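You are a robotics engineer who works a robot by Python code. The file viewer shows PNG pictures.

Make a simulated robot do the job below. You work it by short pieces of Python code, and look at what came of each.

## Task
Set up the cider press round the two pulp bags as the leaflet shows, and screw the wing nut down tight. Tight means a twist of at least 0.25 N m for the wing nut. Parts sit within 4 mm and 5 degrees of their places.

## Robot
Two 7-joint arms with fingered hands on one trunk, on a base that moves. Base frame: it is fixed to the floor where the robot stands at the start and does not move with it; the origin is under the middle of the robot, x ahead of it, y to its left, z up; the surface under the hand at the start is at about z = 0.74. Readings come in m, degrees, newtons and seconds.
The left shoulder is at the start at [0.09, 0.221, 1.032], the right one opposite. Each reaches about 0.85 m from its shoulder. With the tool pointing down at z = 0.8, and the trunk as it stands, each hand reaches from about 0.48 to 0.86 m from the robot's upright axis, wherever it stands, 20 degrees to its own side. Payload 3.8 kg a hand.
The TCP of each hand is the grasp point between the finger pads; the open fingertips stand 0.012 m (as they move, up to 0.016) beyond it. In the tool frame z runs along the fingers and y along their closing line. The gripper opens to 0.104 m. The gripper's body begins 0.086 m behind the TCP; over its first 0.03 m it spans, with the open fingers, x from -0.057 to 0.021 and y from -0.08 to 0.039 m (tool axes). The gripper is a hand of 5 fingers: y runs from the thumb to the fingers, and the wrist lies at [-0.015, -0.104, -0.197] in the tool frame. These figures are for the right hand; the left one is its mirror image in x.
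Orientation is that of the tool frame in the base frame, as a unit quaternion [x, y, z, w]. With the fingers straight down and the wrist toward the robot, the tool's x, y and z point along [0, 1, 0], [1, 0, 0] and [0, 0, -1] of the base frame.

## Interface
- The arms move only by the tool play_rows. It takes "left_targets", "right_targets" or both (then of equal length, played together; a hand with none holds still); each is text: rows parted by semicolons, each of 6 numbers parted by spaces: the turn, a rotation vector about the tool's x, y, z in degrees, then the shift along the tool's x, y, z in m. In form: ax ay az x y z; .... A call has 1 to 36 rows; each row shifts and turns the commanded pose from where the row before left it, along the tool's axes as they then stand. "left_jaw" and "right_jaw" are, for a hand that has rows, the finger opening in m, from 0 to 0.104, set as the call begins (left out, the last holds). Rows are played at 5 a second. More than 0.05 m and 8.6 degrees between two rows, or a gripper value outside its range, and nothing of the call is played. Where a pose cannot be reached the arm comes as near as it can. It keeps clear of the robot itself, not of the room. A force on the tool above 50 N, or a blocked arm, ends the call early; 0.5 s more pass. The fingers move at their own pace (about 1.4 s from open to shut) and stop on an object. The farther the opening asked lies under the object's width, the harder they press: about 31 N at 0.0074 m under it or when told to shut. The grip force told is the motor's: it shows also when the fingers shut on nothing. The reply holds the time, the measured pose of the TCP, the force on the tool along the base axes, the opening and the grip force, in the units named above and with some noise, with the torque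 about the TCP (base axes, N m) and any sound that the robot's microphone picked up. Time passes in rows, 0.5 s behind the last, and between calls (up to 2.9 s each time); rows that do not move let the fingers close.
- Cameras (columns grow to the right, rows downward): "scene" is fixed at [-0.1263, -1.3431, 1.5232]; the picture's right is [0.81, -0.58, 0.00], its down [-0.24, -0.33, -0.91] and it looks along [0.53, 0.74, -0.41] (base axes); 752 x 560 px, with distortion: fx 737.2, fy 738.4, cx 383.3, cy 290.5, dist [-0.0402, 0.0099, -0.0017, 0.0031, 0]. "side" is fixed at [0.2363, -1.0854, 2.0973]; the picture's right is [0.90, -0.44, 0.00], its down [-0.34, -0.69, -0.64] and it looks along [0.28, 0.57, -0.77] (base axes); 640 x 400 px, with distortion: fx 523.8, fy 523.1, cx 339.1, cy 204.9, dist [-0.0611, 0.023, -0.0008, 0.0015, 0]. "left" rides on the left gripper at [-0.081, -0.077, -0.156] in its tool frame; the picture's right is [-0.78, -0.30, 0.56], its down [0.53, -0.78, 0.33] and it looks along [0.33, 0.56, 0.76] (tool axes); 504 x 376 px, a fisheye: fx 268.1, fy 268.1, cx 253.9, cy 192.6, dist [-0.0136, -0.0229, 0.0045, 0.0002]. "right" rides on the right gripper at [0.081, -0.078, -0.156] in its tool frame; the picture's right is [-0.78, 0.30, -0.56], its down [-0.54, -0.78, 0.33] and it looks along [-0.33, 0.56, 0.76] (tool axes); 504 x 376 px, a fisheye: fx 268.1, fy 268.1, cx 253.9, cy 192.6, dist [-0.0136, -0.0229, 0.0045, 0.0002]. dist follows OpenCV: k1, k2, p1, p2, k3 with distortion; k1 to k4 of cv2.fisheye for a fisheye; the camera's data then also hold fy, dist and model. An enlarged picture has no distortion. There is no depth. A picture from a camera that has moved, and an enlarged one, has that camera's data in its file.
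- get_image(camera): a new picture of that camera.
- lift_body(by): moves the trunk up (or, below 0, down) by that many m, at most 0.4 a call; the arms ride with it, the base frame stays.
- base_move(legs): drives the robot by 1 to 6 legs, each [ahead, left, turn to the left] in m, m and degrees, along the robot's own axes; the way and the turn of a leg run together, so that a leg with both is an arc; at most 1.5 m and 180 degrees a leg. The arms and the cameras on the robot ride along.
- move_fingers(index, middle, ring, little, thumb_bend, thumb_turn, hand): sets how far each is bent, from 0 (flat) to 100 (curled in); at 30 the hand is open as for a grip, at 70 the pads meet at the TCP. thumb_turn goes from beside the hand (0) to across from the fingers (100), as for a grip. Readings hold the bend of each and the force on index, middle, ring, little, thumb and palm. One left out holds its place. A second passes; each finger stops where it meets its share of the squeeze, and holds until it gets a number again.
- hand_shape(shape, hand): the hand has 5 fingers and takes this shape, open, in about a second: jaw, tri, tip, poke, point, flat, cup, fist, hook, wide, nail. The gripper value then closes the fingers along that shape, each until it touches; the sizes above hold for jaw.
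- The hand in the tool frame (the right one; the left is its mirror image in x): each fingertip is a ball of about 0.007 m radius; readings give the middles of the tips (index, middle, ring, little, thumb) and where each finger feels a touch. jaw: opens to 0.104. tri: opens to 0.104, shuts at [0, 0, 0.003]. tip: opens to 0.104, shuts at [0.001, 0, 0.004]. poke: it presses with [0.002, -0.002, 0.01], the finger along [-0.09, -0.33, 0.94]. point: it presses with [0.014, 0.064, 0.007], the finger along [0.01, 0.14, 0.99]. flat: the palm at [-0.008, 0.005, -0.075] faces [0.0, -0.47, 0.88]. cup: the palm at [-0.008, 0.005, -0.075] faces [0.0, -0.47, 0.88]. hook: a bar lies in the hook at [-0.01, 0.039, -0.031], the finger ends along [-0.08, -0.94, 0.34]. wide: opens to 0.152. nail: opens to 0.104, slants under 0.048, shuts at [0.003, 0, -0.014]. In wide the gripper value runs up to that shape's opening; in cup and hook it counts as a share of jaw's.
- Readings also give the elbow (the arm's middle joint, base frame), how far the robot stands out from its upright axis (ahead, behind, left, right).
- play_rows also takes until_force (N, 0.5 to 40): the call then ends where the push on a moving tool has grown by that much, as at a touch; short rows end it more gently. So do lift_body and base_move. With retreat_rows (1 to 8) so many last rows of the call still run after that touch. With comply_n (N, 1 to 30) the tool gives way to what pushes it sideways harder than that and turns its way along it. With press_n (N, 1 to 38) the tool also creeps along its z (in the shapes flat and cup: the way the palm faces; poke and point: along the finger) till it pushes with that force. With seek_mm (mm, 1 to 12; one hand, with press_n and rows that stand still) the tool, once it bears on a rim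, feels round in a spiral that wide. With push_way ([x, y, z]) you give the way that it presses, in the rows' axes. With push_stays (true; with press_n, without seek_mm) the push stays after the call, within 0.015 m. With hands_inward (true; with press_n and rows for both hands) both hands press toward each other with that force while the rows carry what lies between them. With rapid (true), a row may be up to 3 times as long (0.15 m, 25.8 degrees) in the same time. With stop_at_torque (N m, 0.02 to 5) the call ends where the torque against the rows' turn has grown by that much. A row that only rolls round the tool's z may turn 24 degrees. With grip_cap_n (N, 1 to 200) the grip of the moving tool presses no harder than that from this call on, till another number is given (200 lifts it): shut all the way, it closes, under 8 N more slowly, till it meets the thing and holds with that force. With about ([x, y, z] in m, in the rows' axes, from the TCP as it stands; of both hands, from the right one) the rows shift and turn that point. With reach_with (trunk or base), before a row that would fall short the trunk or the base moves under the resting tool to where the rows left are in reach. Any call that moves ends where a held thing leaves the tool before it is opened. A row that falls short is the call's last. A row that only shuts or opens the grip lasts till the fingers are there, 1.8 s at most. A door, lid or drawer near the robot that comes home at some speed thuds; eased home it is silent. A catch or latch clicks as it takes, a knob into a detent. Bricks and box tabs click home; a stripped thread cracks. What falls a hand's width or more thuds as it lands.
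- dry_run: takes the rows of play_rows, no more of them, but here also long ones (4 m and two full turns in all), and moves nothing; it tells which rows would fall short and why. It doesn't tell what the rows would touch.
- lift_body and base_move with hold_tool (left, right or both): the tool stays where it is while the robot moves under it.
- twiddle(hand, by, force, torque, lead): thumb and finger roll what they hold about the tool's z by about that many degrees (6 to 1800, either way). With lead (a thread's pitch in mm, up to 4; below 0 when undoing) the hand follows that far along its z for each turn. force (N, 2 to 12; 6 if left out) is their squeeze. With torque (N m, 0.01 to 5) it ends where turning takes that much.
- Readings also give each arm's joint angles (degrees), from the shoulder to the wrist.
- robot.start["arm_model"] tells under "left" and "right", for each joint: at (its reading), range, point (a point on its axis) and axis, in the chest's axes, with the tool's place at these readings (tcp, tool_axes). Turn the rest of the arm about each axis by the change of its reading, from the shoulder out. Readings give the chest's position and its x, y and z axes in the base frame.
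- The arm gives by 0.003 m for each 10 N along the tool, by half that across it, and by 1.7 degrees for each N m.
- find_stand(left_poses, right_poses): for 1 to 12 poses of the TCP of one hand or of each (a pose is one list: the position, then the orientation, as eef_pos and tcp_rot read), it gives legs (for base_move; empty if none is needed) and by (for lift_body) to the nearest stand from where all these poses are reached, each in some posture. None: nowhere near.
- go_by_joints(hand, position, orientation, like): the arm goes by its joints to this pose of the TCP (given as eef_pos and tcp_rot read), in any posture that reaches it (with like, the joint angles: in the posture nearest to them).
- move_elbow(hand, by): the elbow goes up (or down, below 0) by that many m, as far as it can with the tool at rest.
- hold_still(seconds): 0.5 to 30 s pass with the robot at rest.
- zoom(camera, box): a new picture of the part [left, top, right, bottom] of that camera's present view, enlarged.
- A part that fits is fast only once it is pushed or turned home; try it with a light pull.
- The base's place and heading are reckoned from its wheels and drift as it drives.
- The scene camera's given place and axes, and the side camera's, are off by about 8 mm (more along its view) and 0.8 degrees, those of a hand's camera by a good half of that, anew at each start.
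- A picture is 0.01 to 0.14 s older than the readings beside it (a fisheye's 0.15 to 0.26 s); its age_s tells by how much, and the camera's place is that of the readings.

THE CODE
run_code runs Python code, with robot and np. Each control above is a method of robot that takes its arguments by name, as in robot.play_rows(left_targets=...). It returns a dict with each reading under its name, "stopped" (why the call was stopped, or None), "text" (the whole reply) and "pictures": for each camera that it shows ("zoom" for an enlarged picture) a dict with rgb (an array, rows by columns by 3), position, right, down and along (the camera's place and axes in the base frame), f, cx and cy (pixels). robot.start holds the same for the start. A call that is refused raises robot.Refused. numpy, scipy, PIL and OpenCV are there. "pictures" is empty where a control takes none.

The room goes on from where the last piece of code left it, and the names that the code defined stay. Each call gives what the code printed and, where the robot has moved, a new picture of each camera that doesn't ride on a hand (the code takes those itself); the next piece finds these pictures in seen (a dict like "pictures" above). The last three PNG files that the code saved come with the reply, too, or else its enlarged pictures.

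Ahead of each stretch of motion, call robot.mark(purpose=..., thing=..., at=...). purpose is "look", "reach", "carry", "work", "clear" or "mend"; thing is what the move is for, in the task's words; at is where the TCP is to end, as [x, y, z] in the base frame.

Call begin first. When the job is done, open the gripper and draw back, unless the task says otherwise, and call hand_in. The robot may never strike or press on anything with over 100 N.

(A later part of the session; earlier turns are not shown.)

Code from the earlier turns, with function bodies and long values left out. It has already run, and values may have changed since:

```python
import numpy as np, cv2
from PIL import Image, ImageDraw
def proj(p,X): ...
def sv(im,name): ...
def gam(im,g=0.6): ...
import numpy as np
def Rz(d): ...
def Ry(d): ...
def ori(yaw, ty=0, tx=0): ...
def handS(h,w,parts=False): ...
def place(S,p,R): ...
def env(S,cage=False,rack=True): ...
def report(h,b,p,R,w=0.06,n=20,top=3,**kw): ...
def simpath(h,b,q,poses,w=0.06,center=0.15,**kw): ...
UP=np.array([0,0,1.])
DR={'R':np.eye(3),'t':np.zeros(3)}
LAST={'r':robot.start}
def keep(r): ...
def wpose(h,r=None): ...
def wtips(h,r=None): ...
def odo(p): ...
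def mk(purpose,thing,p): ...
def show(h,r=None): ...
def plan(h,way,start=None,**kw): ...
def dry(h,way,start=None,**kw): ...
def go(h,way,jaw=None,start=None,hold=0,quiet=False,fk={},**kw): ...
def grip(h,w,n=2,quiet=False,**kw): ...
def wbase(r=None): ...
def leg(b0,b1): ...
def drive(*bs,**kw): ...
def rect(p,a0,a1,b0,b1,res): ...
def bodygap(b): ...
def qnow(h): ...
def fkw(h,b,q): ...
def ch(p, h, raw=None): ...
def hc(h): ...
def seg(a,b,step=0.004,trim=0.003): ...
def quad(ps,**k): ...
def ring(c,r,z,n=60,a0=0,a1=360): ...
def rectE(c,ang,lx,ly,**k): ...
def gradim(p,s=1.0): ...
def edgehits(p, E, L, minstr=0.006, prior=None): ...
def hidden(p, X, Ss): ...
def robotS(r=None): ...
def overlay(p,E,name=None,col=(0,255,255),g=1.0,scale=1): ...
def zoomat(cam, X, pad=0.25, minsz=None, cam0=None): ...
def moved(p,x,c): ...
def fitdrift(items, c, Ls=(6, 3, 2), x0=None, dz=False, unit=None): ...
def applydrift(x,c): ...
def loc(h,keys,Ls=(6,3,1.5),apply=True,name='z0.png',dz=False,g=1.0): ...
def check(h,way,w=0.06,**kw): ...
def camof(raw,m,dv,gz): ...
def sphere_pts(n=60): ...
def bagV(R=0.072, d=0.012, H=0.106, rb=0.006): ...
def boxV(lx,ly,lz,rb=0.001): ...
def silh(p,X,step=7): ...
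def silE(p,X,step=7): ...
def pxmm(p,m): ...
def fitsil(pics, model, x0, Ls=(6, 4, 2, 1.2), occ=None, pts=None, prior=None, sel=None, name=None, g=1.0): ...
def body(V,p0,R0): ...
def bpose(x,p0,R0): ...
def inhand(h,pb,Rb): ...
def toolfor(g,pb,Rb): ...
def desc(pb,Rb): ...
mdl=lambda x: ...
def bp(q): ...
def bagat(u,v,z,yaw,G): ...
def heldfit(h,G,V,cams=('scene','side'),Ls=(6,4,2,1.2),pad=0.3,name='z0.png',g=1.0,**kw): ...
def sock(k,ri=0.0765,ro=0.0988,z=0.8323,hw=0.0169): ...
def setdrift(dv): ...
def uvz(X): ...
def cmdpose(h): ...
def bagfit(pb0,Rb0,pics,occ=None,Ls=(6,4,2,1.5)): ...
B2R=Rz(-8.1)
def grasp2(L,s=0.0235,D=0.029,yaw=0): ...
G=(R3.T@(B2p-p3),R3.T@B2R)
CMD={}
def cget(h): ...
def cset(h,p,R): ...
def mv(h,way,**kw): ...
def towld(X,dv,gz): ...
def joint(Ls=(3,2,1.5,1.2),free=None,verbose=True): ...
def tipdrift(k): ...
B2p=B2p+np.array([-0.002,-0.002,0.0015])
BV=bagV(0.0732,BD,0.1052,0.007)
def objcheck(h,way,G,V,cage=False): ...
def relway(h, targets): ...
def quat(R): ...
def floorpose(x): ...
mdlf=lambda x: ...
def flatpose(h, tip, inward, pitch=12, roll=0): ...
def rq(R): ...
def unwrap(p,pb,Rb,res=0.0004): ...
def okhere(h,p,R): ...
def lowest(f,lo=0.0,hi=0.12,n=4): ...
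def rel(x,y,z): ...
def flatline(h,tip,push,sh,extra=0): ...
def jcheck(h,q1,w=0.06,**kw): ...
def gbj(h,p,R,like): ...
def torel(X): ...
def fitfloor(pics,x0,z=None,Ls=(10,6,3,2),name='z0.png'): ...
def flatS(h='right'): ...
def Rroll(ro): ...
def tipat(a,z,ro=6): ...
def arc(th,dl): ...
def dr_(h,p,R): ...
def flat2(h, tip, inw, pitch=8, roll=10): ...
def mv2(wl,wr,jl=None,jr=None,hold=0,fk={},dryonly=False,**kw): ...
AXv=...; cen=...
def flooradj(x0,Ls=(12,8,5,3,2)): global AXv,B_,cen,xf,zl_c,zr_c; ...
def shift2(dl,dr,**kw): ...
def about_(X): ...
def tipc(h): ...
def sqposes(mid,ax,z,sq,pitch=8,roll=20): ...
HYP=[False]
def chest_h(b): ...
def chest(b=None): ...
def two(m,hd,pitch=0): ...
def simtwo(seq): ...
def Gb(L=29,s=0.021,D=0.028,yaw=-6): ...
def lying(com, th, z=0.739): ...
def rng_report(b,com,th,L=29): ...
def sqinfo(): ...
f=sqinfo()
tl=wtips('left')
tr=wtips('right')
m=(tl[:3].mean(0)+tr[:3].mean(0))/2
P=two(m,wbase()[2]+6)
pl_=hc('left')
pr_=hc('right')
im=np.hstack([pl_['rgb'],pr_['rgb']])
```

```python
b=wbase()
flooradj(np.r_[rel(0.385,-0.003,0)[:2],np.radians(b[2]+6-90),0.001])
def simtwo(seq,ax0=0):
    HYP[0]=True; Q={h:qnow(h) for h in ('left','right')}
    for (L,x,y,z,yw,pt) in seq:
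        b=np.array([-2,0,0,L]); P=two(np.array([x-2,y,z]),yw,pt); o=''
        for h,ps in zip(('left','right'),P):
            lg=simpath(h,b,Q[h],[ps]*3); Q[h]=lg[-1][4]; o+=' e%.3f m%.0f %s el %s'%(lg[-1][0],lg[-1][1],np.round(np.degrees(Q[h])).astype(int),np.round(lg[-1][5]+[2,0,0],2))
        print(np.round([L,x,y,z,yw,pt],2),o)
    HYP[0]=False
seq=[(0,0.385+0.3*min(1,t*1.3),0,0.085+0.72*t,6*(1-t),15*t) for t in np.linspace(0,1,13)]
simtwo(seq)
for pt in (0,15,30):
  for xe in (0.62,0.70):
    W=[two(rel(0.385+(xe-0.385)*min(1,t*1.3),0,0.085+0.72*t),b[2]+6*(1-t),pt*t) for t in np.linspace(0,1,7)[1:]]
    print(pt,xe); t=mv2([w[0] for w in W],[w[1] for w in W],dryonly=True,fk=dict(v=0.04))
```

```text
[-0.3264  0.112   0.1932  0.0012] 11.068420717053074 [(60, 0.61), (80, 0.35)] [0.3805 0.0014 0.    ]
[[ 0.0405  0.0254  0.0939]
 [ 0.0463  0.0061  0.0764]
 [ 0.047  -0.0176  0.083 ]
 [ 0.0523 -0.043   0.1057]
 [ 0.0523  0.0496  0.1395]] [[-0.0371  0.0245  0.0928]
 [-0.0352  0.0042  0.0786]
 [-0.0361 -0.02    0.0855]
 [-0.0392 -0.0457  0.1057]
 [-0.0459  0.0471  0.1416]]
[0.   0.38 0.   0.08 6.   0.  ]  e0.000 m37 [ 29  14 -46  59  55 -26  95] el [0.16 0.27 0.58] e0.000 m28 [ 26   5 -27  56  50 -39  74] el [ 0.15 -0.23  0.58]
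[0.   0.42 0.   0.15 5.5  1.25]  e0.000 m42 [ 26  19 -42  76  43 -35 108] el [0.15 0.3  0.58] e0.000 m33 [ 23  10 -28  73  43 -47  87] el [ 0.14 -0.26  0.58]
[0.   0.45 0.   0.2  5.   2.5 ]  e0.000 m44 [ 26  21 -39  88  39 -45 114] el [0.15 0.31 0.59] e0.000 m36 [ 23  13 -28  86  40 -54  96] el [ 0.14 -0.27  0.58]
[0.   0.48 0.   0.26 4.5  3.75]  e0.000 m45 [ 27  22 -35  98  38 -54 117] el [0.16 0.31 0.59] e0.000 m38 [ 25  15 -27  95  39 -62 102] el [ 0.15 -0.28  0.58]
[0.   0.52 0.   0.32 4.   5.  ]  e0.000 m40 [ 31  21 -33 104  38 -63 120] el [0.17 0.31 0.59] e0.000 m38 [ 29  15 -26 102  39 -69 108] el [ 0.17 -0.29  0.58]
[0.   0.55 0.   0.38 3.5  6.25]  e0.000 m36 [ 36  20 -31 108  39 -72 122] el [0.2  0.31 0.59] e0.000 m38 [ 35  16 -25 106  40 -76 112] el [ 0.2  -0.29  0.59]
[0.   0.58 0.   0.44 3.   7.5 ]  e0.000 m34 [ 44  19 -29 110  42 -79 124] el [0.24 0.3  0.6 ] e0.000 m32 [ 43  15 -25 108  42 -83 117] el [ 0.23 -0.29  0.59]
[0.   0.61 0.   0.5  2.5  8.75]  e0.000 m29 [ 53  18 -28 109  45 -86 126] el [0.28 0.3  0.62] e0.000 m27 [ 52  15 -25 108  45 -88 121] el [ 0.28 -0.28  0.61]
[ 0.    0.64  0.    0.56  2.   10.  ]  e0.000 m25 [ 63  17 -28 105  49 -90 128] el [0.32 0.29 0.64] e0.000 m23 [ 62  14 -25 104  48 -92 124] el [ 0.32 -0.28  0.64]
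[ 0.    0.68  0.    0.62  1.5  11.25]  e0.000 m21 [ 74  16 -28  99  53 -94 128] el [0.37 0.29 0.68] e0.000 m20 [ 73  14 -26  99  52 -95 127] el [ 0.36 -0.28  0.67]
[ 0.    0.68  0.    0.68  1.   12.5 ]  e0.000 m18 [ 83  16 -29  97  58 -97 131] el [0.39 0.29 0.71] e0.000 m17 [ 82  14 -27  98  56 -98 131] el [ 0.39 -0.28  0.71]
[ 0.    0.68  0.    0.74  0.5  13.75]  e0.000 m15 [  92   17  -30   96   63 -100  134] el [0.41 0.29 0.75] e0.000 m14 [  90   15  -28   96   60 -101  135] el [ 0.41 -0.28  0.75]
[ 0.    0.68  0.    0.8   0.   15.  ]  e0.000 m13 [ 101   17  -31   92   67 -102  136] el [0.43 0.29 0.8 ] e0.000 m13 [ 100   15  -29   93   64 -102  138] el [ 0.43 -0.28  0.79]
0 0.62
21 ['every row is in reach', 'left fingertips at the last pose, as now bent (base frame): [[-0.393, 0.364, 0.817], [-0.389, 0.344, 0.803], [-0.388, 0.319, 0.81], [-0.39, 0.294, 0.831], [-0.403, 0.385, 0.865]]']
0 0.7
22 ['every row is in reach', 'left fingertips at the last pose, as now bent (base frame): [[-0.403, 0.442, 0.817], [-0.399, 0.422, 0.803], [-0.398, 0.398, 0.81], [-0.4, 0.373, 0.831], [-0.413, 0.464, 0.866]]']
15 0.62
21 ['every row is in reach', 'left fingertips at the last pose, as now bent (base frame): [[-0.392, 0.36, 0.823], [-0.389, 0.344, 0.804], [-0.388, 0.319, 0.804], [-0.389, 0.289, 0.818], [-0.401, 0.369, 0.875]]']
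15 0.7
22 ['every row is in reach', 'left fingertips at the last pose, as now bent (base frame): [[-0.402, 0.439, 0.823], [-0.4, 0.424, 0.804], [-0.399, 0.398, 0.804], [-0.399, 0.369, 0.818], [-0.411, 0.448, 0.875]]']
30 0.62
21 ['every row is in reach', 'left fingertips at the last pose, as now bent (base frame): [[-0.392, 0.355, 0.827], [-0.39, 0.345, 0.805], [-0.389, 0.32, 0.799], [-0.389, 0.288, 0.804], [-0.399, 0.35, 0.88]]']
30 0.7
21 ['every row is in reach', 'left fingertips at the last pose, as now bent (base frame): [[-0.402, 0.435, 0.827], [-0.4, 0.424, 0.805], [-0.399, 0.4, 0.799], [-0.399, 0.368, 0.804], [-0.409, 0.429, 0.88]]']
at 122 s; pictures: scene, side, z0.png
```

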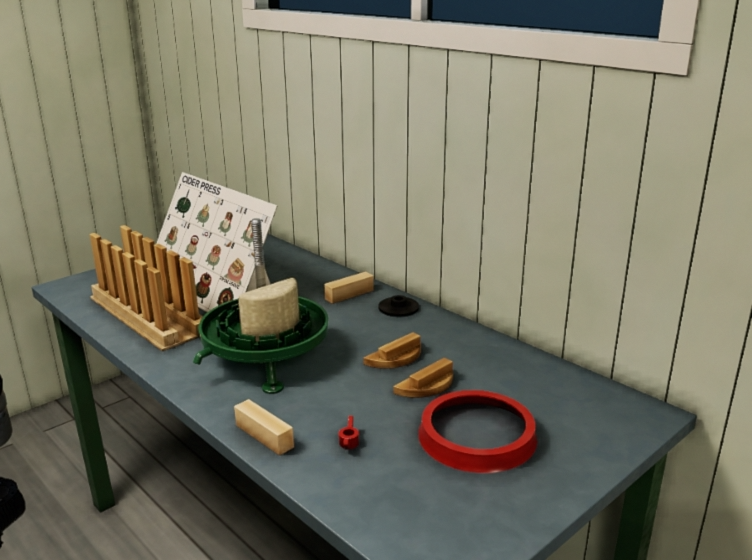

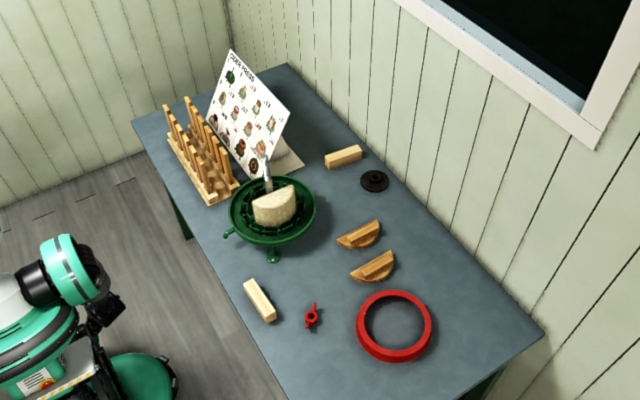

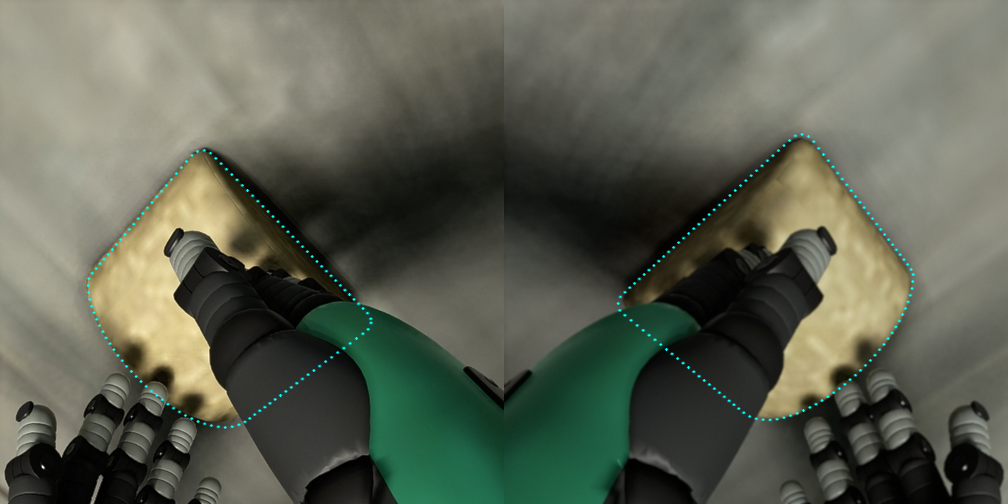

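```python
AXs=AXv.copy(); mid=cen.copy(); print(AXs,mid)
simtwo([(0,0.385+0.3*min(1,t*1.3),0,0.085+0.72*t,3*(1-t),0) for t in np.linspace(0,1,8)]+[(0,x,0,0.80,0,0) for x in (0.7,0.74,0.78)]+[(0,0.74,0,0.80,yw,0) for yw in (-10,-20)])
o=sqposes(mid,AXs,0.075,-0.016)
mk('mend','pulp bag that fell to the floor',sqposes(mid,AXs,0.029,0.02)[1][0])
r=mv2([o[0]],[o[1]],fk=dict(v=0.02)); 
r=keep(robot.lift_body(by=-0.02)); CMD['left']=CMD['right']=None; sqinfo()
o2=sqposes(mid,AXs,0.029,-0.012); o3=sqposes(mid,AXs,0.029,0.02)
for h,i in (('left',0),('right',1)):
    lg=simpath(h,np.r_[wbase(),0],qnow(h),[o2[i]]*2+[o3[i]]*2)
    print(h,[(np.round(np.degrees(l_[4])).astype(int).tolist(),np.round(torel(l_[5]),3).tolist()) for l_ in lg[1::2]])
t=mv2([o2[0],o3[0]],[o2[1],o3[1]],dryonly=True,fk=dict(v=0.012))
```

```text
[0.9814 0.192  0.    ] [-0.3264  0.112   0.    ]
[0.   0.38 0.   0.08 3.   0.  ]  e0.000 m37 [ 30  14 -46  58  57 -27  91] el [0.16 0.27 0.58] e0.000 m28 [ 25   5 -27  57  49 -37  76] el [ 0.14 -0.23  0.58]
[0.   0.44 0.   0.19 2.57 0.  ]  e0.000 m45 [ 29  22 -43  84  45 -44 111] el [0.16 0.31 0.59] e0.000 m34 [ 23  11 -27  83  39 -54  96] el [ 0.13 -0.26  0.58]
[0.   0.5  0.   0.29 2.14 0.  ]  e0.000 m47 [ 35  24 -38  97  45 -61 119] el [0.19 0.32 0.6 ] e0.000 m36 [ 28  13 -25  97  38 -69 107] el [ 0.16 -0.27  0.58]
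[0.   0.55 0.   0.39 1.71 0.  ]  e0.000 m39 [ 45  23 -34 103  49 -76 125] el [0.24 0.32 0.61] e0.000 m32 [ 40  13 -24 102  41 -83 116] el [ 0.22 -0.27  0.59]
[0.   0.61 0.   0.5  1.29 0.  ]  e0.000 m27 [ 61  20 -32 100  55 -88 129] el [0.31 0.31 0.64] e0.000 m20 [ 56  11 -23 100  47 -95 123] el [ 0.3  -0.27  0.62]
[0.   0.66 0.   0.6  0.86 0.  ]  e0.000 m19 [ 79  16 -31  89  62 -96 130] el [0.38 0.29 0.7 ] e0.000 m14 [  75    9  -23   90   53 -101  127] el [ 0.37 -0.26  0.68]
[0.   0.68 0.   0.7  0.43 0.  ]  e0.000 m13 [  95   14  -32   80   68 -102  133] el [0.42 0.28 0.77] e0.000 m8 [  91    8  -24   81   60 -107  132] el [ 0.42 -0.25  0.75]
[0.   0.68 0.   0.8  0.   0.  ]  e0.000 m8 [ 110   12  -33   71   75 -107  136] el [0.44 0.27 0.84] e0.000 m4 [ 107    8  -26   73   67 -111  137] el [ 0.44 -0.25  0.83]
[0.  0.7 0.  0.8 0.  0. ]  e0.000 m11 [ 113   12  -36   66   77 -104  133] el [0.44 0.27 0.85] e0.000 m8 [ 110    9  -30   68   70 -107  135] el [ 0.44 -0.25  0.84]
[0.   0.74 0.   0.8  0.   0.  ]  e0.000 m15 [ 120    8  -40   48   77 -100  124] el [0.44 0.24 0.89] e0.000 m13 [ 117    7  -34   51   71 -102  127] el [ 0.44 -0.24  0.87]
[0.   0.78 0.   0.8  0.   0.  ]  e0.004 m9 [134  -4 -41  11  75 -95 106] el [0.43 0.18 0.95] e0.000 m15 [131  -3 -37  17  70 -96 110] el [ 0.43 -0.19  0.94]
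[  0.     0.74   0.     0.8  -10.     0.  ]  e0.000 m12 [ 125    3  -40   33   78 -103  108] el [0.44 0.22 0.91] e0.000 m16 [115  10 -38  61  70 -99 140] el [ 0.44 -0.25  0.86]
[  0.     0.74   0.     0.8  -20.     0.  ]  e0.012 m9 [ 130   -1  -40   20   78 -106   93] el [0.43 0.2  0.94] e0.000 m18 [114  12 -40  67  67 -97 153] el [ 0.44 -0.26  0.85]
left t=123.3 stop: None p [-0.3465  0.1051  0.1677] yaw 170.6 z [ 0.91   0.231 -0.344] F [0.2, 0.5, -0.3] M [0.03, -0.01, -0.02] w 0.096 g 0.1 [0.0, 0.1, 0.0, 0.0, 0.1, 0.1] q [28.3, 11.4, -41.6, 46.1, 73.6, -25.4, 70.5] 
   >> left joints allow a turn about the tool's z of: [10.0, -20.0]
   >> right joints allow a turn about the tool's z of: [30.0, -10.0]
   >> stops so far: 2
right t=123.3 stop: None p [-0.3031  0.1159  0.1687] yaw 31.1 z [-0.927 -0.132 -0.35 ] F [0.1, -0.1, 0.2] M [-0.02, 0.02, 0.02] w 0.0 g 0.1 [0.0, 0.0, 0.0, 0.0, 0.0, 0.0] q [28.1, 3.2, -21.3, 41.2, 59.1, -37.1, 58.0] 
   >> left joints allow a turn about the tool's z of: [10.0, -20.0]
   >> right joints allow a turn about the tool's z of: [30.0, -10.0]
   >> stops so far: 2
124.3 None L [0.0, -0.2, 0.4] [0.1, 0.0, 0.1] R [0.9, -0.5, -0.2] [0.1, 0.1, 0.0]
mid [-0.3265  0.1114  0.0634] [0.38   0.0016 0.0634] gap 0.15302093534138766 base [-0.2743 -0.265  97.6558] [0.0, 0.456] elbows [0.1381 0.2295 0.5745] [ 0.1619 -0.2346  0.5729]
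[22.3, 3.1, -17.4, 51.5, 54.5, -35.1, 65.1] [27.1, 4.8, -22.1, 47.4, 57.6, -37.7, 61.2]
left [([31, 0, -17, 33, 65, -31, 51], [0.181, 0.211, 0.575]), ([33, -4, -18, 29, 65, -27, 51], [0.194, 0.193, 0.578])]
right [([37, -1, -20, 26, 68, -33, 45], [0.209, -0.208, 0.58]), ([39, -4, -20, 21, 68, -30, 44], [0.22, -0.188, 0.584])]
7 ['every row is in reach', 'left fingertips at the last pose, as now bent (base frame): [[-0.365, 0.121, 0.046], [-0.36, 0.101, 0.032], [-0.357, 0.077, 0.039], [-0.357, 0.052, 0.059], [-0.377, 0.142, 0.094]]']
at 124 s; pictures: scene, side
```

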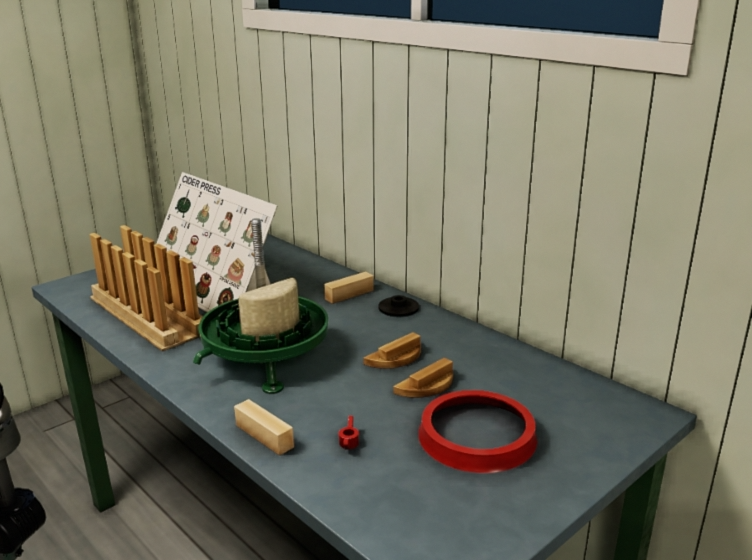

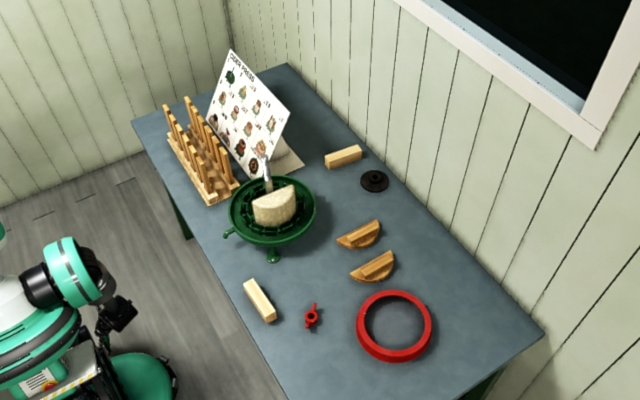

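```python
for h in ('left','right'):
    r=keep(robot.move_elbow(hand=h,by=0.018))
CMD['left']=CMD['right']=None; sqinfo()
for h,i in (('left',0),('right',1)):
    lg=simpath(h,np.r_[wbase(),0],qnow(h),[o2[i]]*2+[o3[i]]*2)
    print(h,[(np.round(np.degrees(l_[4])).astype(int).tolist(),np.round(torel(l_[5]),3).tolist()) for l_ in lg[1::2]])
t=mv2([o2[0],o3[0]],[o2[1],o3[1]],dryonly=True,fk=dict(v=0.012,sig=0.3))
if 'every row' in t:
    r=mv2([o2[0],o3[0]],[o2[1],o3[1]],hold=1,fk=dict(v=0.012,sig=0.3)); f=sqinfo()
    if f>9 and not r['stopped']:
        fw=Rz(wbase()[2])@[1,0,0]
        r=shift2(0.035*UP+0.008*fw,0.035*UP+0.008*fw,hold=2,fk=dict(v=0.01)); sqinfo()
pl_=hc('left'); pr_=hc('right')
im=np.hstack([pl_['rgb'],pr_['rgb']])
Image.fromarray(im).resize((im.shape[1]*3//2,im.shape[0]*3//2)).save('z0.png')
```

```text
127.5 None L [-0.3, -0.1, 0.0] [0.0, 0.0, 0.0] R [1.0, 0.1, 0.4] [0.0, 0.1, 0.1]
mid [-0.3266  0.1112  0.0621] [0.3797 0.0017 0.0621] gap 0.15298552482881717 base [-0.2743 -0.2649 97.6558] [0.0, 0.456] elbows [0.2038 0.297  0.5876] [ 0.2102 -0.2841  0.5906]
[38.4, 20.1, -67.9, 51.2, 88.9, -15.1, 80.2] [40.1, 18.2, -65.6, 47.3, 91.5, -21.7, 70.1]
left [([38, 9, -56, 33, 101, -20, 54], [0.206, 0.245, 0.58]), ([39, 4, -55, 29, 99, -19, 55], [0.213, 0.219, 0.58])]
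right [([42, 6, -54, 26, 101, -26, 46], [0.224, -0.228, 0.584]), ([43, 1, -53, 21, 99, -24, 46], [0.229, -0.201, 0.586])]
7 ['every row is in reach', 'left fingertips at the last pose, as now bent (base frame): [[-0.365, 0.121, 0.046], [-0.36, 0.101, 0.032], [-0.357, 0.077, 0.039], [-0.357, 0.052, 0.059], [-0.377, 0.142, 0.094]]']
left t=129.6 stop: None p [-0.3194  0.1129  0.1155] yaw 172.7 z [ 0.893  0.232 -0.387] F [-11.2, -4.4, 7.6] M [-0.39, 1.45, 0.13] w 0.0002 g 0.0 [3.0, 5.2, 3.7, 0.0, 0.0, 0.0] q [40.1, 5.1, -60.1, 29.2, 96.8, -16.0, 61.3] 
   >> left_touch: [[-0.0128, 0.0968, -0.0229], [0.0111, 0.1079, -0.0181], [0.0333, 0.0979, -0.022], -, -]
   >> right_touch: [[0.011, 0.0976, -0.0234], [-0.0107, 0.1074, -0.0185], [-0.0331, 0.0981, -0.0222], -, -]
   >> left joints allow a turn about the tool's z of: [0.0, -20.0]
   >> right joints allow a turn about the tool's z of: [10.0, 0.0]
   >> stops so far: 2
right t=129.6 stop: None p [-0.3317  0.111   0.1148] yaw 29.4 z [-0.911 -0.118 -0.396] F [12.9, 1.6, 5.8] M [0.16, -1.34, -0.1] w 0.0 g 0.1 [3.9, 4.0, 4.4, 0.1, 0.0, 0.1] q [42.9, 2.0, -57.6, 22.1, 98.0, -21.1, 51.3] 
   >> left_touch: [[-0.0128, 0.0968, -0.0229], [0.0111, 0.1079, -0.0181], [0.0333, 0.0979, -0.022], -, -]
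   >> right_touch: [[0.011, 0.0976, -0.0234], [-0.0107, 0.1074, -0.0185], [-0.0331, 0.0981, -0.0222], -, -]
   >> left joints allow a turn about the tool's z of: [0.0, -20.0]
   >> right joints allow a turn about the tool's z of: [10.0, 0.0]
   >> stops so far: 2
129.6 None L [-11.2, -4.4, 7.6] [3.0, 5.2, 3.7] R [12.9, 1.6, 5.8] [3.9, 4.0, 4.4]
mid [-0.325   0.1134  0.0304] [ 0.3818 -0.0004  0.0304] gap 0.11663839129304648 base [-0.2744 -0.265  97.6558] [0.0, 0.456] elbows [0.2164 0.2227 0.5785] [ 0.2292 -0.2039  0.5842]
[40.1, 5.1, -60.1, 29.2, 96.8, -16.0, 61.3] [42.9, 2.0, -57.6, 22.1, 98.0, -21.1, 51.3]
left t=131.8 stop: None p [-0.3269  0.1211  0.1483] yaw 172.8 z [ 0.894  0.226 -0.387] F [-14.7, -2.7, -4.0] M [-0.25, 1.11, -0.03] w 0.0002 g 0.1 [3.2, 6.8, 5.7, 0.0, 0.0, 0.0] q [43.9, 17.9, -77.1, 50.2, 72.4, -13.0, 104.4] 
   >> left_mean force: [-15.34, -3.29, -3.49]
   >> left_touch: [[-0.0127, 0.0949, -0.0204], [0.0106, 0.1049, -0.0159], [0.0337, 0.0959, -0.0201], -, -]
   >> right_mean force: [15.19, 2.74, -3.14]
   >> right_touch: [[0.0121, 0.0938, -0.0194], [-0.0112, 0.1055, -0.015], [-0.0319, 0.0957, -0.0188], -, -]
   >> left joints allow a turn about the tool's z of: [20.0, -30.0]
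   >> right joints allow a turn about the tool's z of: [30.0, -10.0]
   >> stops so far: 2
right t=131.8 stop: None p [-0.3288  0.1206  0.1483] yaw 29.7 z [-0.914 -0.126 -0.385] F [14.6, 4.0, -3.1] M [0.26, -1.12, -0.01] w 0.0962 g 0.1 [4.2, 6.1, 5.1, 0.0, 0.0, 0.0] q [44.3, 16.4, -74.1, 47.5, 81.6, -18.1, 87.1] 
   >> left_mean force: [-15.34, -3.29, -3.49]
   >> left_touch: [[-0.0127, 0.0949, -0.0204], [0.0106, 0.1049, -0.0159], [0.0337, 0.0959, -0.0201], -, -]
   >> right_mean force: [15.19, 2.74, -3.14]
   >> right_touch: [[0.0121, 0.0938, -0.0194], [-0.0112, 0.1055, -0.015], [-0.0319, 0.0957, -0.0188], -, -]
   >> left joints allow a turn about the tool's z of: [20.0, -30.0]
   >> right joints allow a turn about the tool's z of: [30.0, -10.0]
   >> stops so far: 2
131.8 None L [-14.7, -2.7, -4.0] [3.2, 6.8, 5.7] R [14.6, 4.0, -3.1] [4.2, 6.1, 5.1]
mid [-0.3285  0.1221  0.0643] [0.3909 0.0021 0.0643] gap 0.11765475836167079 base [-0.2743 -0.2649 97.6558] [0.0, 0.456] elbows [0.2246 0.284  0.5914] [ 0.2283 -0.2763  0.589 ]
[43.9, 17.9, -77.1, 50.2, 72.4, -13.0, 104.4] [44.3, 16.4, -74.1, 47.5, 81.6, -18.1, 87.1]
at 132 s; pictures: scene, side, z0.png
```

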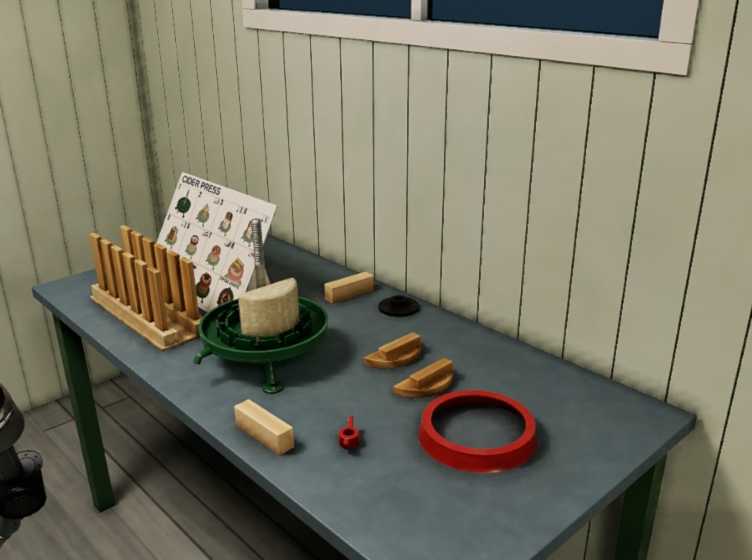

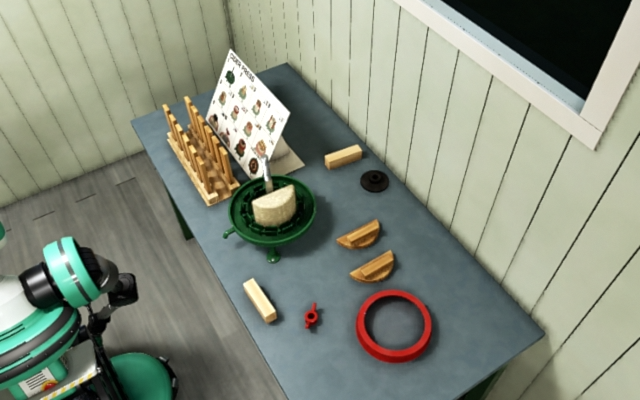

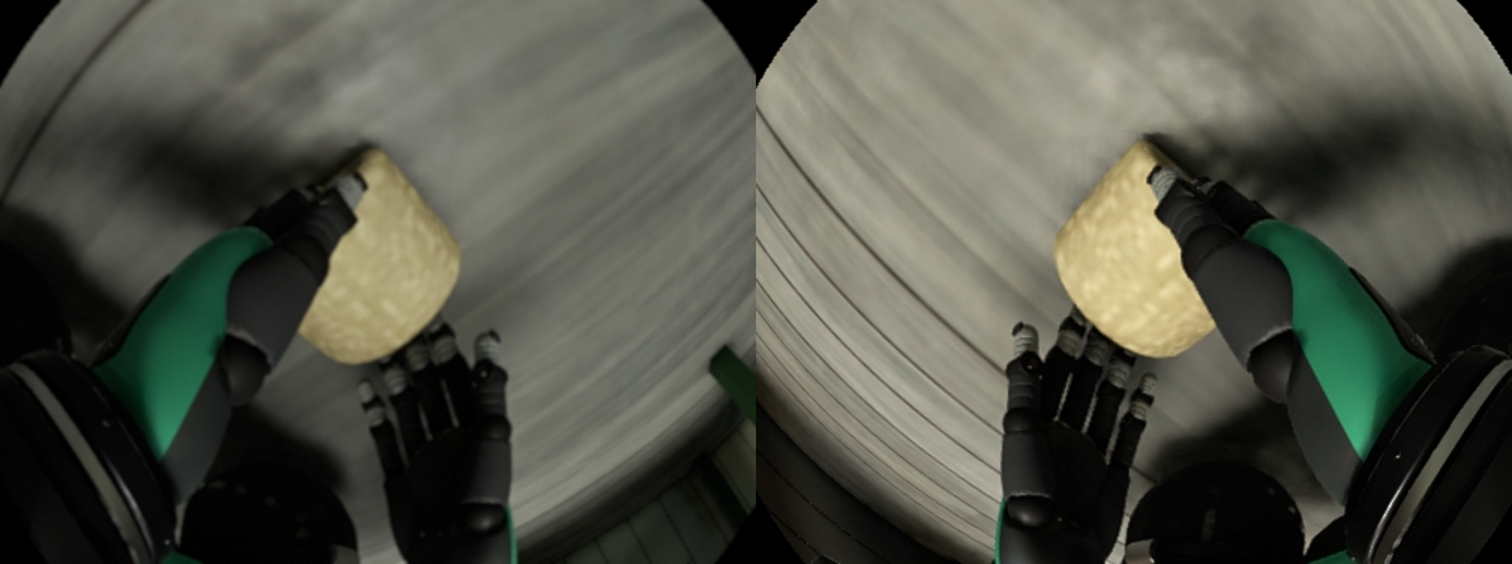

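```python
tl=wtips('left'); tr=wtips('right'); MID=(tl[:3].mean(0)+tr[:3].mean(0))/2
pb0,Rb0=floorpose([MID[0],MID[1],np.radians(11.07),0.033]); X=(BV@Rb0.T+pb0)[::11]
zr_c=zoomat('right',X,pad=0.5); zl_c=zoomat('left',X,pad=0.5)
x,stat=fitsil([zr_c,zl_c],body(BV,pb0,Rb0),np.zeros(6),Ls=(10,6,4,2),name='z0.png',occ=np.vstack([flatS('right'),flatS('left')]))
pb,Rb=bpose(x,pb0,Rb0); print(x,stat); COMb=np.array([0.0393,0,0.0526]); print('com',pb+Rb@COMb,MID,Rb)
HH=11.07+90; RB=Rz(HH)
(pl0,Rl0),(pr0,Rr0)=cget('left'),cget('right')
GL=(RB.T@(pl0-MID),RB.T@Rl0); GR=(RB.T@(pr0-MID),RB.T@Rr0); GBAG=(RB.T@(pb-MID),RB.T@Rb); print(GBAG)
def raisepath(b,t): 
    return np.r_[b[:2],0]+Rz(b[2])@[0.391+0.31*min(1,t*1.25),0,0.0643+0.745*t],b[2]+3.4-11.4*t,12*t
def simw(b,ms):
    HYP[0]=True; Q={h:qnow(h) for h in ('left','right')}
    for m,hd,pt in ms:
        P=two(m,hd,pt); o=''
        for h,ps in zip(('left','right'),P):
            lg=simpath(h,b,Q[h],[ps]*3); Q[h]=lg[-1][4]; D=env(place(handS(h,0.1),*ps)); o+=' e%.3f m%.0f %s %s %.2f h%.2f'%(lg[-1][0],lg[-1][1],np.round(np.degrees(Q[h])).astype(int),lg[-1][2],lg[-1][3],min(D.values()))
        print(np.round(m,2),o)
    HYP[0]=False
bb=np.array([-0.42,-0.17,-34,0]); simw(bb,[raisepath(bb,t) for t in np.linspace(0,1,10)])
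b=wbase(); W=[two(*raisepath(b,t)) for t in np.linspace(0,1,11)[1:]]
t=mv2([w[0] for w in W],[w[1] for w in W],dryonly=True,fk=dict(v=0.028))
```

```text
[ 0.0014 -0.0006 -0.0058  0.0558 -0.0555 -0.0116] [(65, 0.26), (67, 0.74)]
com [-0.3293  0.1187  0.0548] [-0.3285  0.1221  0.0643] [[-0.0558  0.1819  0.9817]
 [-0.0554 -0.9823  0.1788]
 [ 0.9969 -0.0444  0.0649]]
(array([-0.0008,  0.0513, -0.0521]), array([[-0.0437, -0.999 , -0.013 ],
       [ 0.0654,  0.0101, -0.9978],
       [ 0.9969, -0.0444,  0.0649]]))
[-0.1  -0.39  0.06]  e0.000 m40 [ 43  17 -73  50  79 -14  96] table 0.26 h0.45 e0.000 m38 [ 43  15 -69  47  84 -20  81] table 0.57 h0.53
[-0.06 -0.41  0.15]  e0.000 m49 [ 43  28 -67  75  51 -27 123] table 0.22 h0.36 e0.000 m51 [ 46  28 -70  74  58 -27 116] table 0.51 h0.46
[-0.02 -0.44  0.23]  e0.000 m45 [ 43  33 -60  91  48 -40 127] table 0.20 h0.28 e0.000 m46 [ 46  34 -63  90  51 -39 126] table 0.45 h0.39
[ 0.01 -0.46  0.31]  e0.000 m43 [ 47  35 -53 100  50 -52 129] table 0.18 h0.20 e0.000 m41 [ 49  36 -56 101  50 -50 131] table 0.40 h0.32
[ 0.05 -0.48  0.4 ]  e0.000 m39 [ 54  34 -48 105  55 -63 130] table 0.16 h0.13 e0.000 m37 [ 54  35 -49 107  52 -61 135] table 0.35 h0.27
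[ 0.08 -0.51  0.48]  e0.000 m39 [ 63  32 -44 105  60 -73 130] table 0.12 h0.09 e0.000 m34 [ 62  32 -44 108  56 -72 138] table 0.32 h0.22
[ 0.12 -0.53  0.56]  e0.000 m34 [ 75  28 -41 100  66 -81 129] table 0.10 h0.08 e0.000 m33 [ 73  28 -41 105  59 -80 139] table 0.30 h0.17
[ 0.15 -0.56  0.64]  e0.000 m28 [ 88  24 -40  90  71 -87 127] table 0.09 h0.09 e0.000 m28 [ 85  23 -39  97  63 -87 140] table 0.30 h0.14
[ 0.16 -0.56  0.73]  e0.000 m23 [ 99  22 -40  86  76 -92 128] table 0.10 h0.12 e0.000 m22 [ 96  21 -38  93  66 -93 144] table 0.34 h0.14
[ 0.16 -0.56  0.81]  e0.000 m18 [110  20 -40  79  81 -97 128] table 0.12 h0.17 e0.000 m17 [107  19 -38  89  69 -98 147] table 0.40 h0.17
31 ['every row is in reach', 'left fingertips at the last pose, as now bent (base frame): [[-0.4, 0.443, 0.829], [-0.4, 0.425, 0.81], [-0.401, 0.401, 0.812], [-0.404, 0.372, 0.827], [-0.407, 0.455, 0.88]]']
at 132 s; pictures: scene, side, z0.png
```

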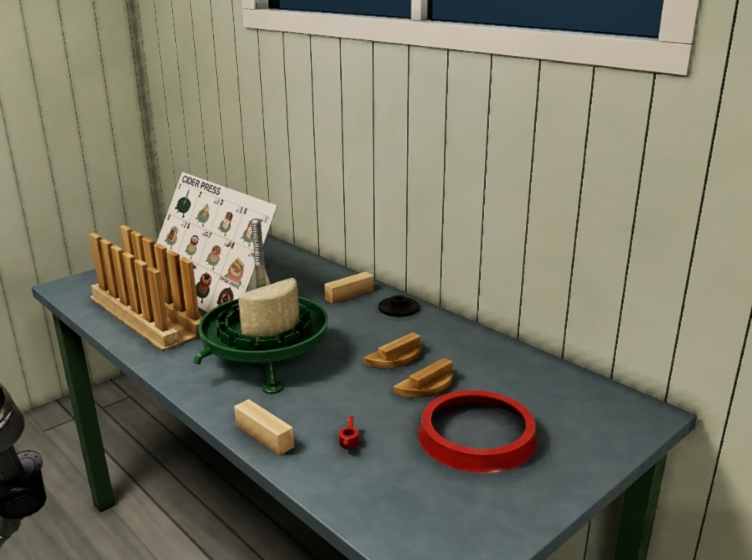

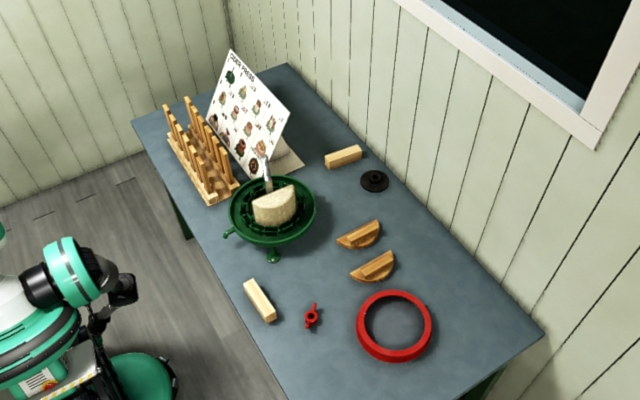

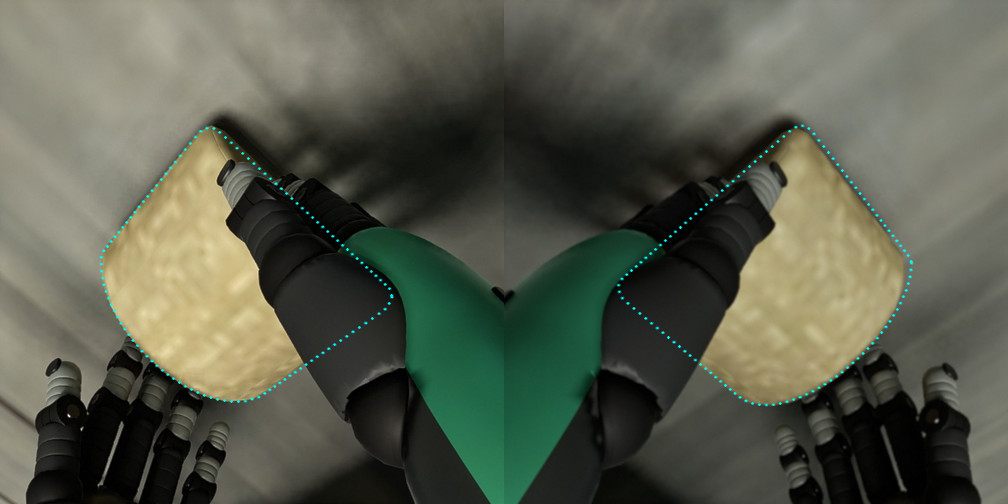

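```python
mk('mend','pulp bag that fell to the floor',np.array([-0.1,-0.39,0.148]))
b0=wbase(); (pl0,Rl0),(pr0,Rr0)=cget('left'),cget('right')
relL=(torel(pl0),Rz(-b0[2])@Rl0); relR=(torel(pr0),Rz(-b0[2])@Rr0)
drive((-0.35,-0.22,32),(-0.42,-0.17,-34))
CMD['left']=CMD['right']=None
sqinfo(); print(LAST['r']['text'][:200])
print(cget('left')[0],rel(*relL[0]),cget('right')[0],rel(*relR[0]))
```

```text
[[0.009, 0.0926, -65.66], [-0.0749, 0.0516, -66.0]] None [ -0.4213  -0.1673 -32.2442]
161.2 None L [7.4, 13.9, -3.8] [3.3, 9.0, 3.2] R [-8.0, -14.1, -3.1] [3.1, 11.6, 0.9]
mid [-0.0918 -0.3736  0.0634] [0.3888 0.0014 0.0634] gap 0.11629833124397522 base [ -0.4213  -0.1673 -32.2442] [0.0, 0.456] elbows [0.2258 0.2812 0.5911] [ 0.228  -0.2801  0.5868]
[43.8, 17.8, -76.9, 50.1, 71.8, -13.0, 105.0] [44.3, 16.5, -74.2, 47.7, 81.2, -18.0, 87.6]
time_s: 161.2
left_eef_pos: [-0.0916, -0.381, 0.1499]
left_tcp_rot: [0.247, 0.796, -0.547, -0.085]
left_contact_force: [7.4, 13.9, -3.8]
left_moment: [1.04, -0.53, 0.04]
left_gripper_width: 0.096
left
[-0.1025 -0.3861  0.1576] [-0.1011 -0.3856  0.1577] [-0.0888 -0.359   0.157 ] [-0.0866 -0.3592  0.1577]
at 161 s; pictures: scene, side
```

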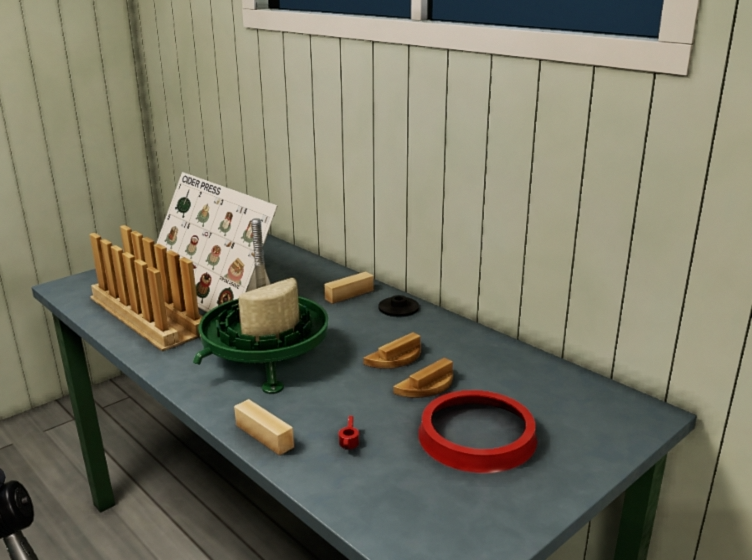

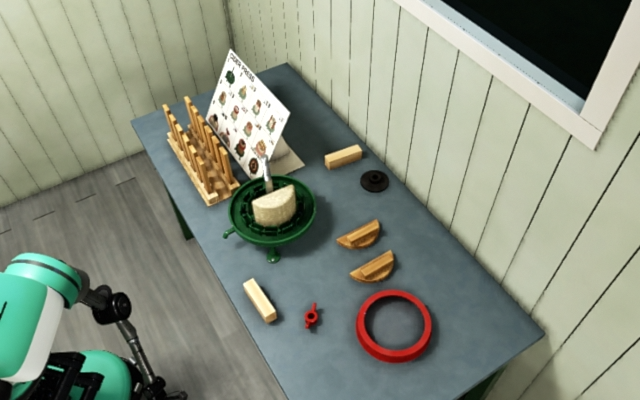

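```python
def holdfit(hd,pt=0,name='z0.png'):
    tl=wtips('left'); tr=wtips('right'); m=(tl[:3].mean(0)+tr[:3].mean(0))/2; R=Rz(hd)@Ry(-pt)
    pb0,Rb0=m+R@GBAG[0],R@GBAG[1]; X=(BV@Rb0.T+pb0)[::11]
    zr_c=zoomat('right',X,pad=0.5); zl_c=zoomat('left',X,pad=0.5)
    x,stat=fitsil([zr_c,zl_c],body(BV,pb0,Rb0),np.zeros(6),Ls=(10,6,4,2),name=name,occ=np.vstack([flatS('right'),flatS('left')]))
    pb,Rb=bpose(x,pb0,Rb0); print(np.round(x[:3]*1e3,1),np.round(np.degrees(R.T@x[3:]),1),stat,'com',pb+Rb@COMb,'lowest',(BV@Rb.T+pb)[:,2].min())
    print('tips in bag',(tl[:3]-pb)@Rb-[0.015,0,0],(tr[:3]-pb)@Rb-[0.015,0,0]); return pb,Rb,m
pb,Rb,m=holdfit(wbase()[2]+3.4)
```

```text
[0.6 1.  3.3] [ 5.9 -2.5 -0.4] [(61, 0.36), (70, 0.28)] com [-0.0971 -0.3724  0.0517] lowest 0.02042234843818482
tips in bag [[ 0.0397 -0.0273 -0.0085]
 [ 0.0267 -0.0045 -0.0067]
 [ 0.0348  0.0175 -0.0077]] [[ 0.0427 -0.0302  0.1085]
 [ 0.0296 -0.0076  0.1078]
 [ 0.039   0.0148  0.1096]]
at 161 s; pictures: z0.png
```

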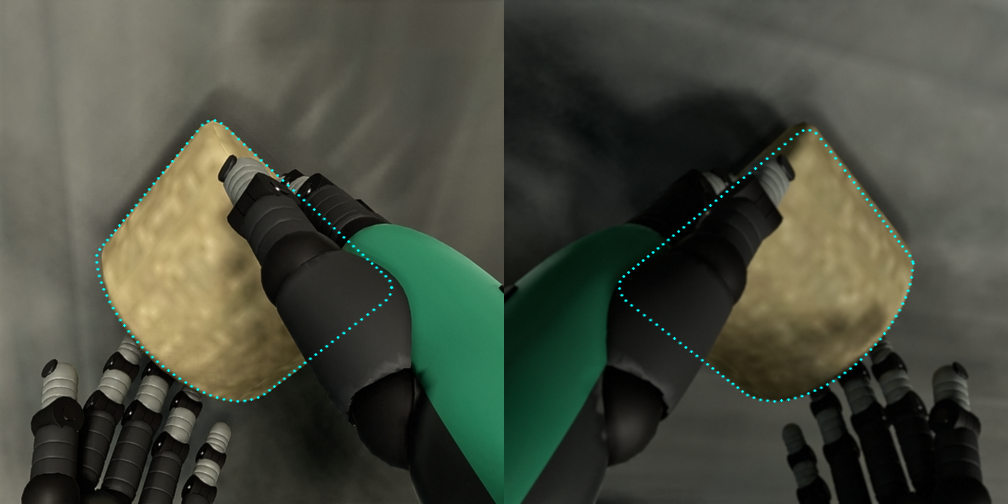

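```python
b=wbase()
GL=(GL[0]+[0,-0.001,0],GL[1]); GR=(GR[0]+[0,0.001,0],GR[1])
def raisepath(b,t): 
    return np.r_[b[:2],0]+Rz(b[2])@[0.391+0.31*min(1,t*1.25),0,0.0643+0.755*t],b[2]+3.4-11.4*t,10*t
W=[two(*raisepath(b,t)) for t in np.linspace(0,1,11)[1:]]
t=mv2([w[0] for w in W],[w[1] for w in W],dryonly=True,fk=dict(v=0.027,ease=3))
if 'every row' in t:
    mk('mend','pulp bag that fell to the floor',W[-1][1][0])
    r=mv2([w[0] for w in W],[w[1] for w in W],fk=dict(v=0.027,ease=3)); sqinfo()
    pb,Rb,m=holdfit(b[2]-8,10)
```

```text
34 ['every row is in reach', 'left fingertips at the last pose, as now bent (base frame): [[0.21, -0.529, 0.839], [0.196, -0.517, 0.822], [0.179, -0.501, 0.823], [0.159, -0.48, 0.84], [0.226, -0.532, 0.89]]']
left t=168.7 stop: None p [ 0.1551 -0.5322  0.9076] yaw 16.3 z [-0.496 -0.777 -0.387] F [13.5, 18.4, -3.0] M [1.46, -1.03, 0.31] w 0.0002 g 0.1 [3.7, 11.4, 8.5, 0.0, 0.0, 0.1] q [115.5, 20.8, -43.2, 75.4, 83.5, -100.0, 128.6] 
   >> left_touch: [[-0.0121, 0.0945, -0.0203], [0.011, 0.104, -0.0152], [0.033, 0.0952, -0.0182], -, -]
   >> right_touch: [[0.0113, 0.0937, -0.0209], [-0.0101, 0.1047, -0.0168], [-0.0327, 0.0968, -0.0201], -, -]
   >> left joints allow a turn about the tool's z of: [210.0, -50.0]
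   >> right joints allow a turn about the tool's z of: [40.0, -360.0]
   >> stops so far: 2
right t=168.7 stop: None p [ 0.163  -0.5291  0.9067] yaw -96.5 z [ 0.684  0.614 -0.394] F [-14.4, -18.1, -3.0] M [-1.36, 1.12, -0.22] w 0.0001 g 0.0 [3.9, 13.1, 6.5, 0.0, 0.1, 0.0] q [114.8, 21.4, -45.0, 84.2, 75.5, -98.3, 148.2] 
   >> left_touch: [[-0.0121, 0.0945, -0.0203], [0.011, 0.104, -0.0152], [0.033, 0.0952, -0.0182], -, -]
   >> right_touch: [[0.0113, 0.0937, -0.0209], [-0.0101, 0.1047, -0.0168], [-0.0327, 0.0968, -0.0201], -, -]
   >> left joints allow a turn about the tool's z of: [210.0, -50.0]
   >> right joints allow a turn about the tool's z of: [40.0, -360.0]
   >> stops so far: 2
168.7 None L [13.5, 18.4, -3.0] [3.7, 11.4, 8.5] R [-14.4, -18.1, -3.0] [3.9, 13.1, 6.5]
mid [ 0.1691 -0.5407  0.8255] [ 0.6986 -0.0008  0.8255] gap 0.11699668280834703 base [ -0.4213  -0.1673 -32.2442] [0.0, 0.456] elbows [0.4344 0.3023 0.8629] [ 0.4367 -0.3096  0.8563]
[115.5, 20.8, -43.2, 75.4, 83.5, -100.0, 128.6] [114.8, 21.4, -45.0, 84.2, 75.5, -98.3, 148.2]
[-0.3  4.   2.7] [ 6.3 -1.3  2.6] [(63, 0.28), (72, 0.37)] com [ 0.1675 -0.5397  0.8129] lowest 0.772427087334528
tips in bag [[ 0.0389 -0.0256 -0.0077]
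 [ 0.0274 -0.004  -0.0063]
 [ 0.0374  0.0178 -0.0056]] [[ 0.0432 -0.028   0.1098]
 [ 0.0309 -0.0067  0.1105]
 [ 0.0388  0.0171  0.1109]]
at 169 s; pictures: scene, side, z0.png
```

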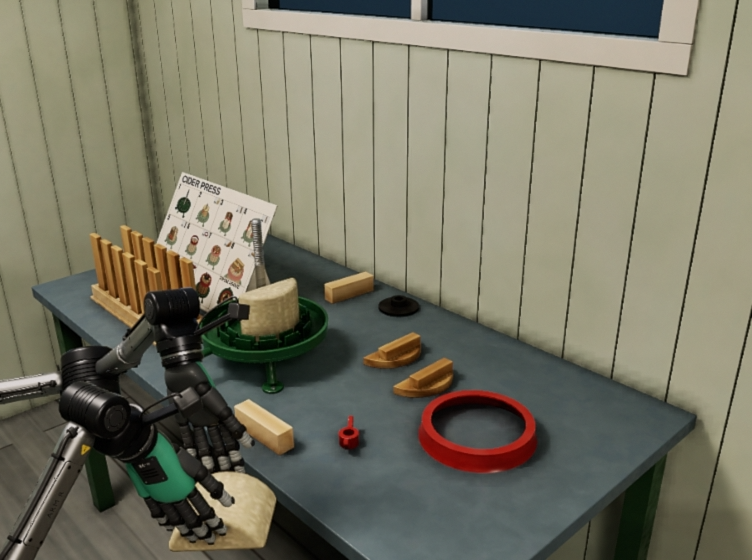

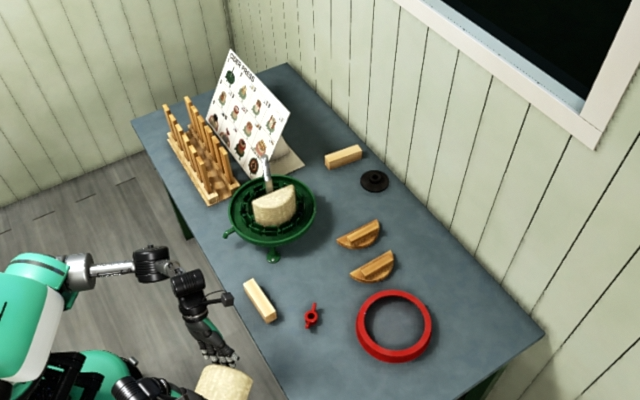

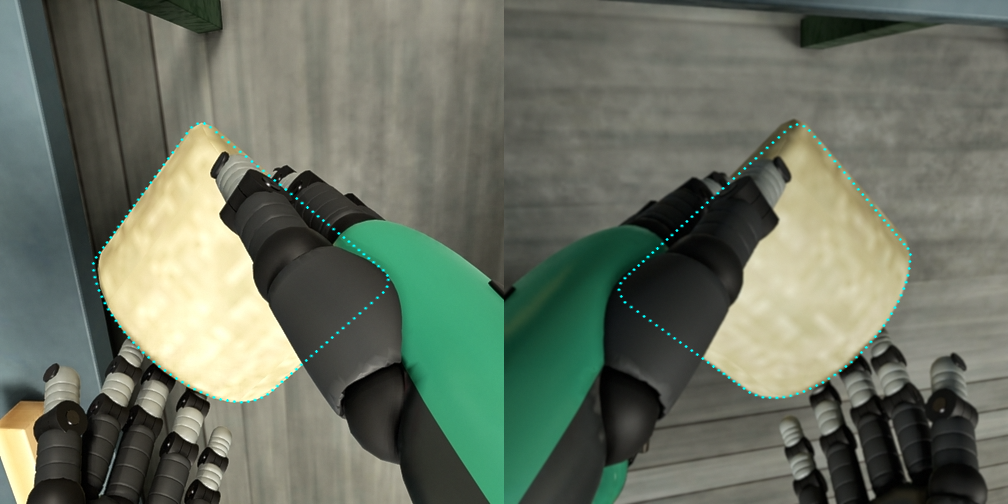

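```python
def tipsheet(name='z1.png',cams=('scene','side'),hands=('left','right'),pad=0.5):
    ims=[];out={}
    for c in cams:
        for h in hands:
            T=wtips(h); p=zoomat(c,T,pad=pad)
            if p is None: continue
            out[c,h]=p; im=gam(p['rgb'],0.7).copy() if True else p['rgb'].copy(); im=np.ascontiguousarray(im)
            for i,u in enumerate(proj(p,T)): cv2.circle(im,(int(round(u[0])),int(round(u[1]))),max(2,int(7*pxmm(p,T[i]))),(255,0,255),1)
            ims.append(im)
    Hh=max(i.shape[0] for i in ims); sv(np.hstack([cv2.copyMakeBorder(i,0,Hh-i.shape[0],0,0,0) for i in ims]),name); return out
X=(BV@Rb.T+pb)[::11]
pics=[zoomat(c,X+[0,-0.015,0],pad=0.6) for c in ('scene','side')]
x,stat=fitsil(pics,lambda x: BV@Rb.T+pb+np.r_[x[:2],0],np.array([0,-0.025]),Ls=(25,15,8,4,2),name='z0.png',occ=np.vstack([flatS('right'),flatS('left')])+[0,-0.025,0,0]); print(x,stat)
o=tipsheet(cams=('scene',),pad=0.9)
```

```text
[ 0.0059 -0.0173] [(90, 0.87), (71, 0.53)]
at 169 s; pictures: z0.png, z1.png
```

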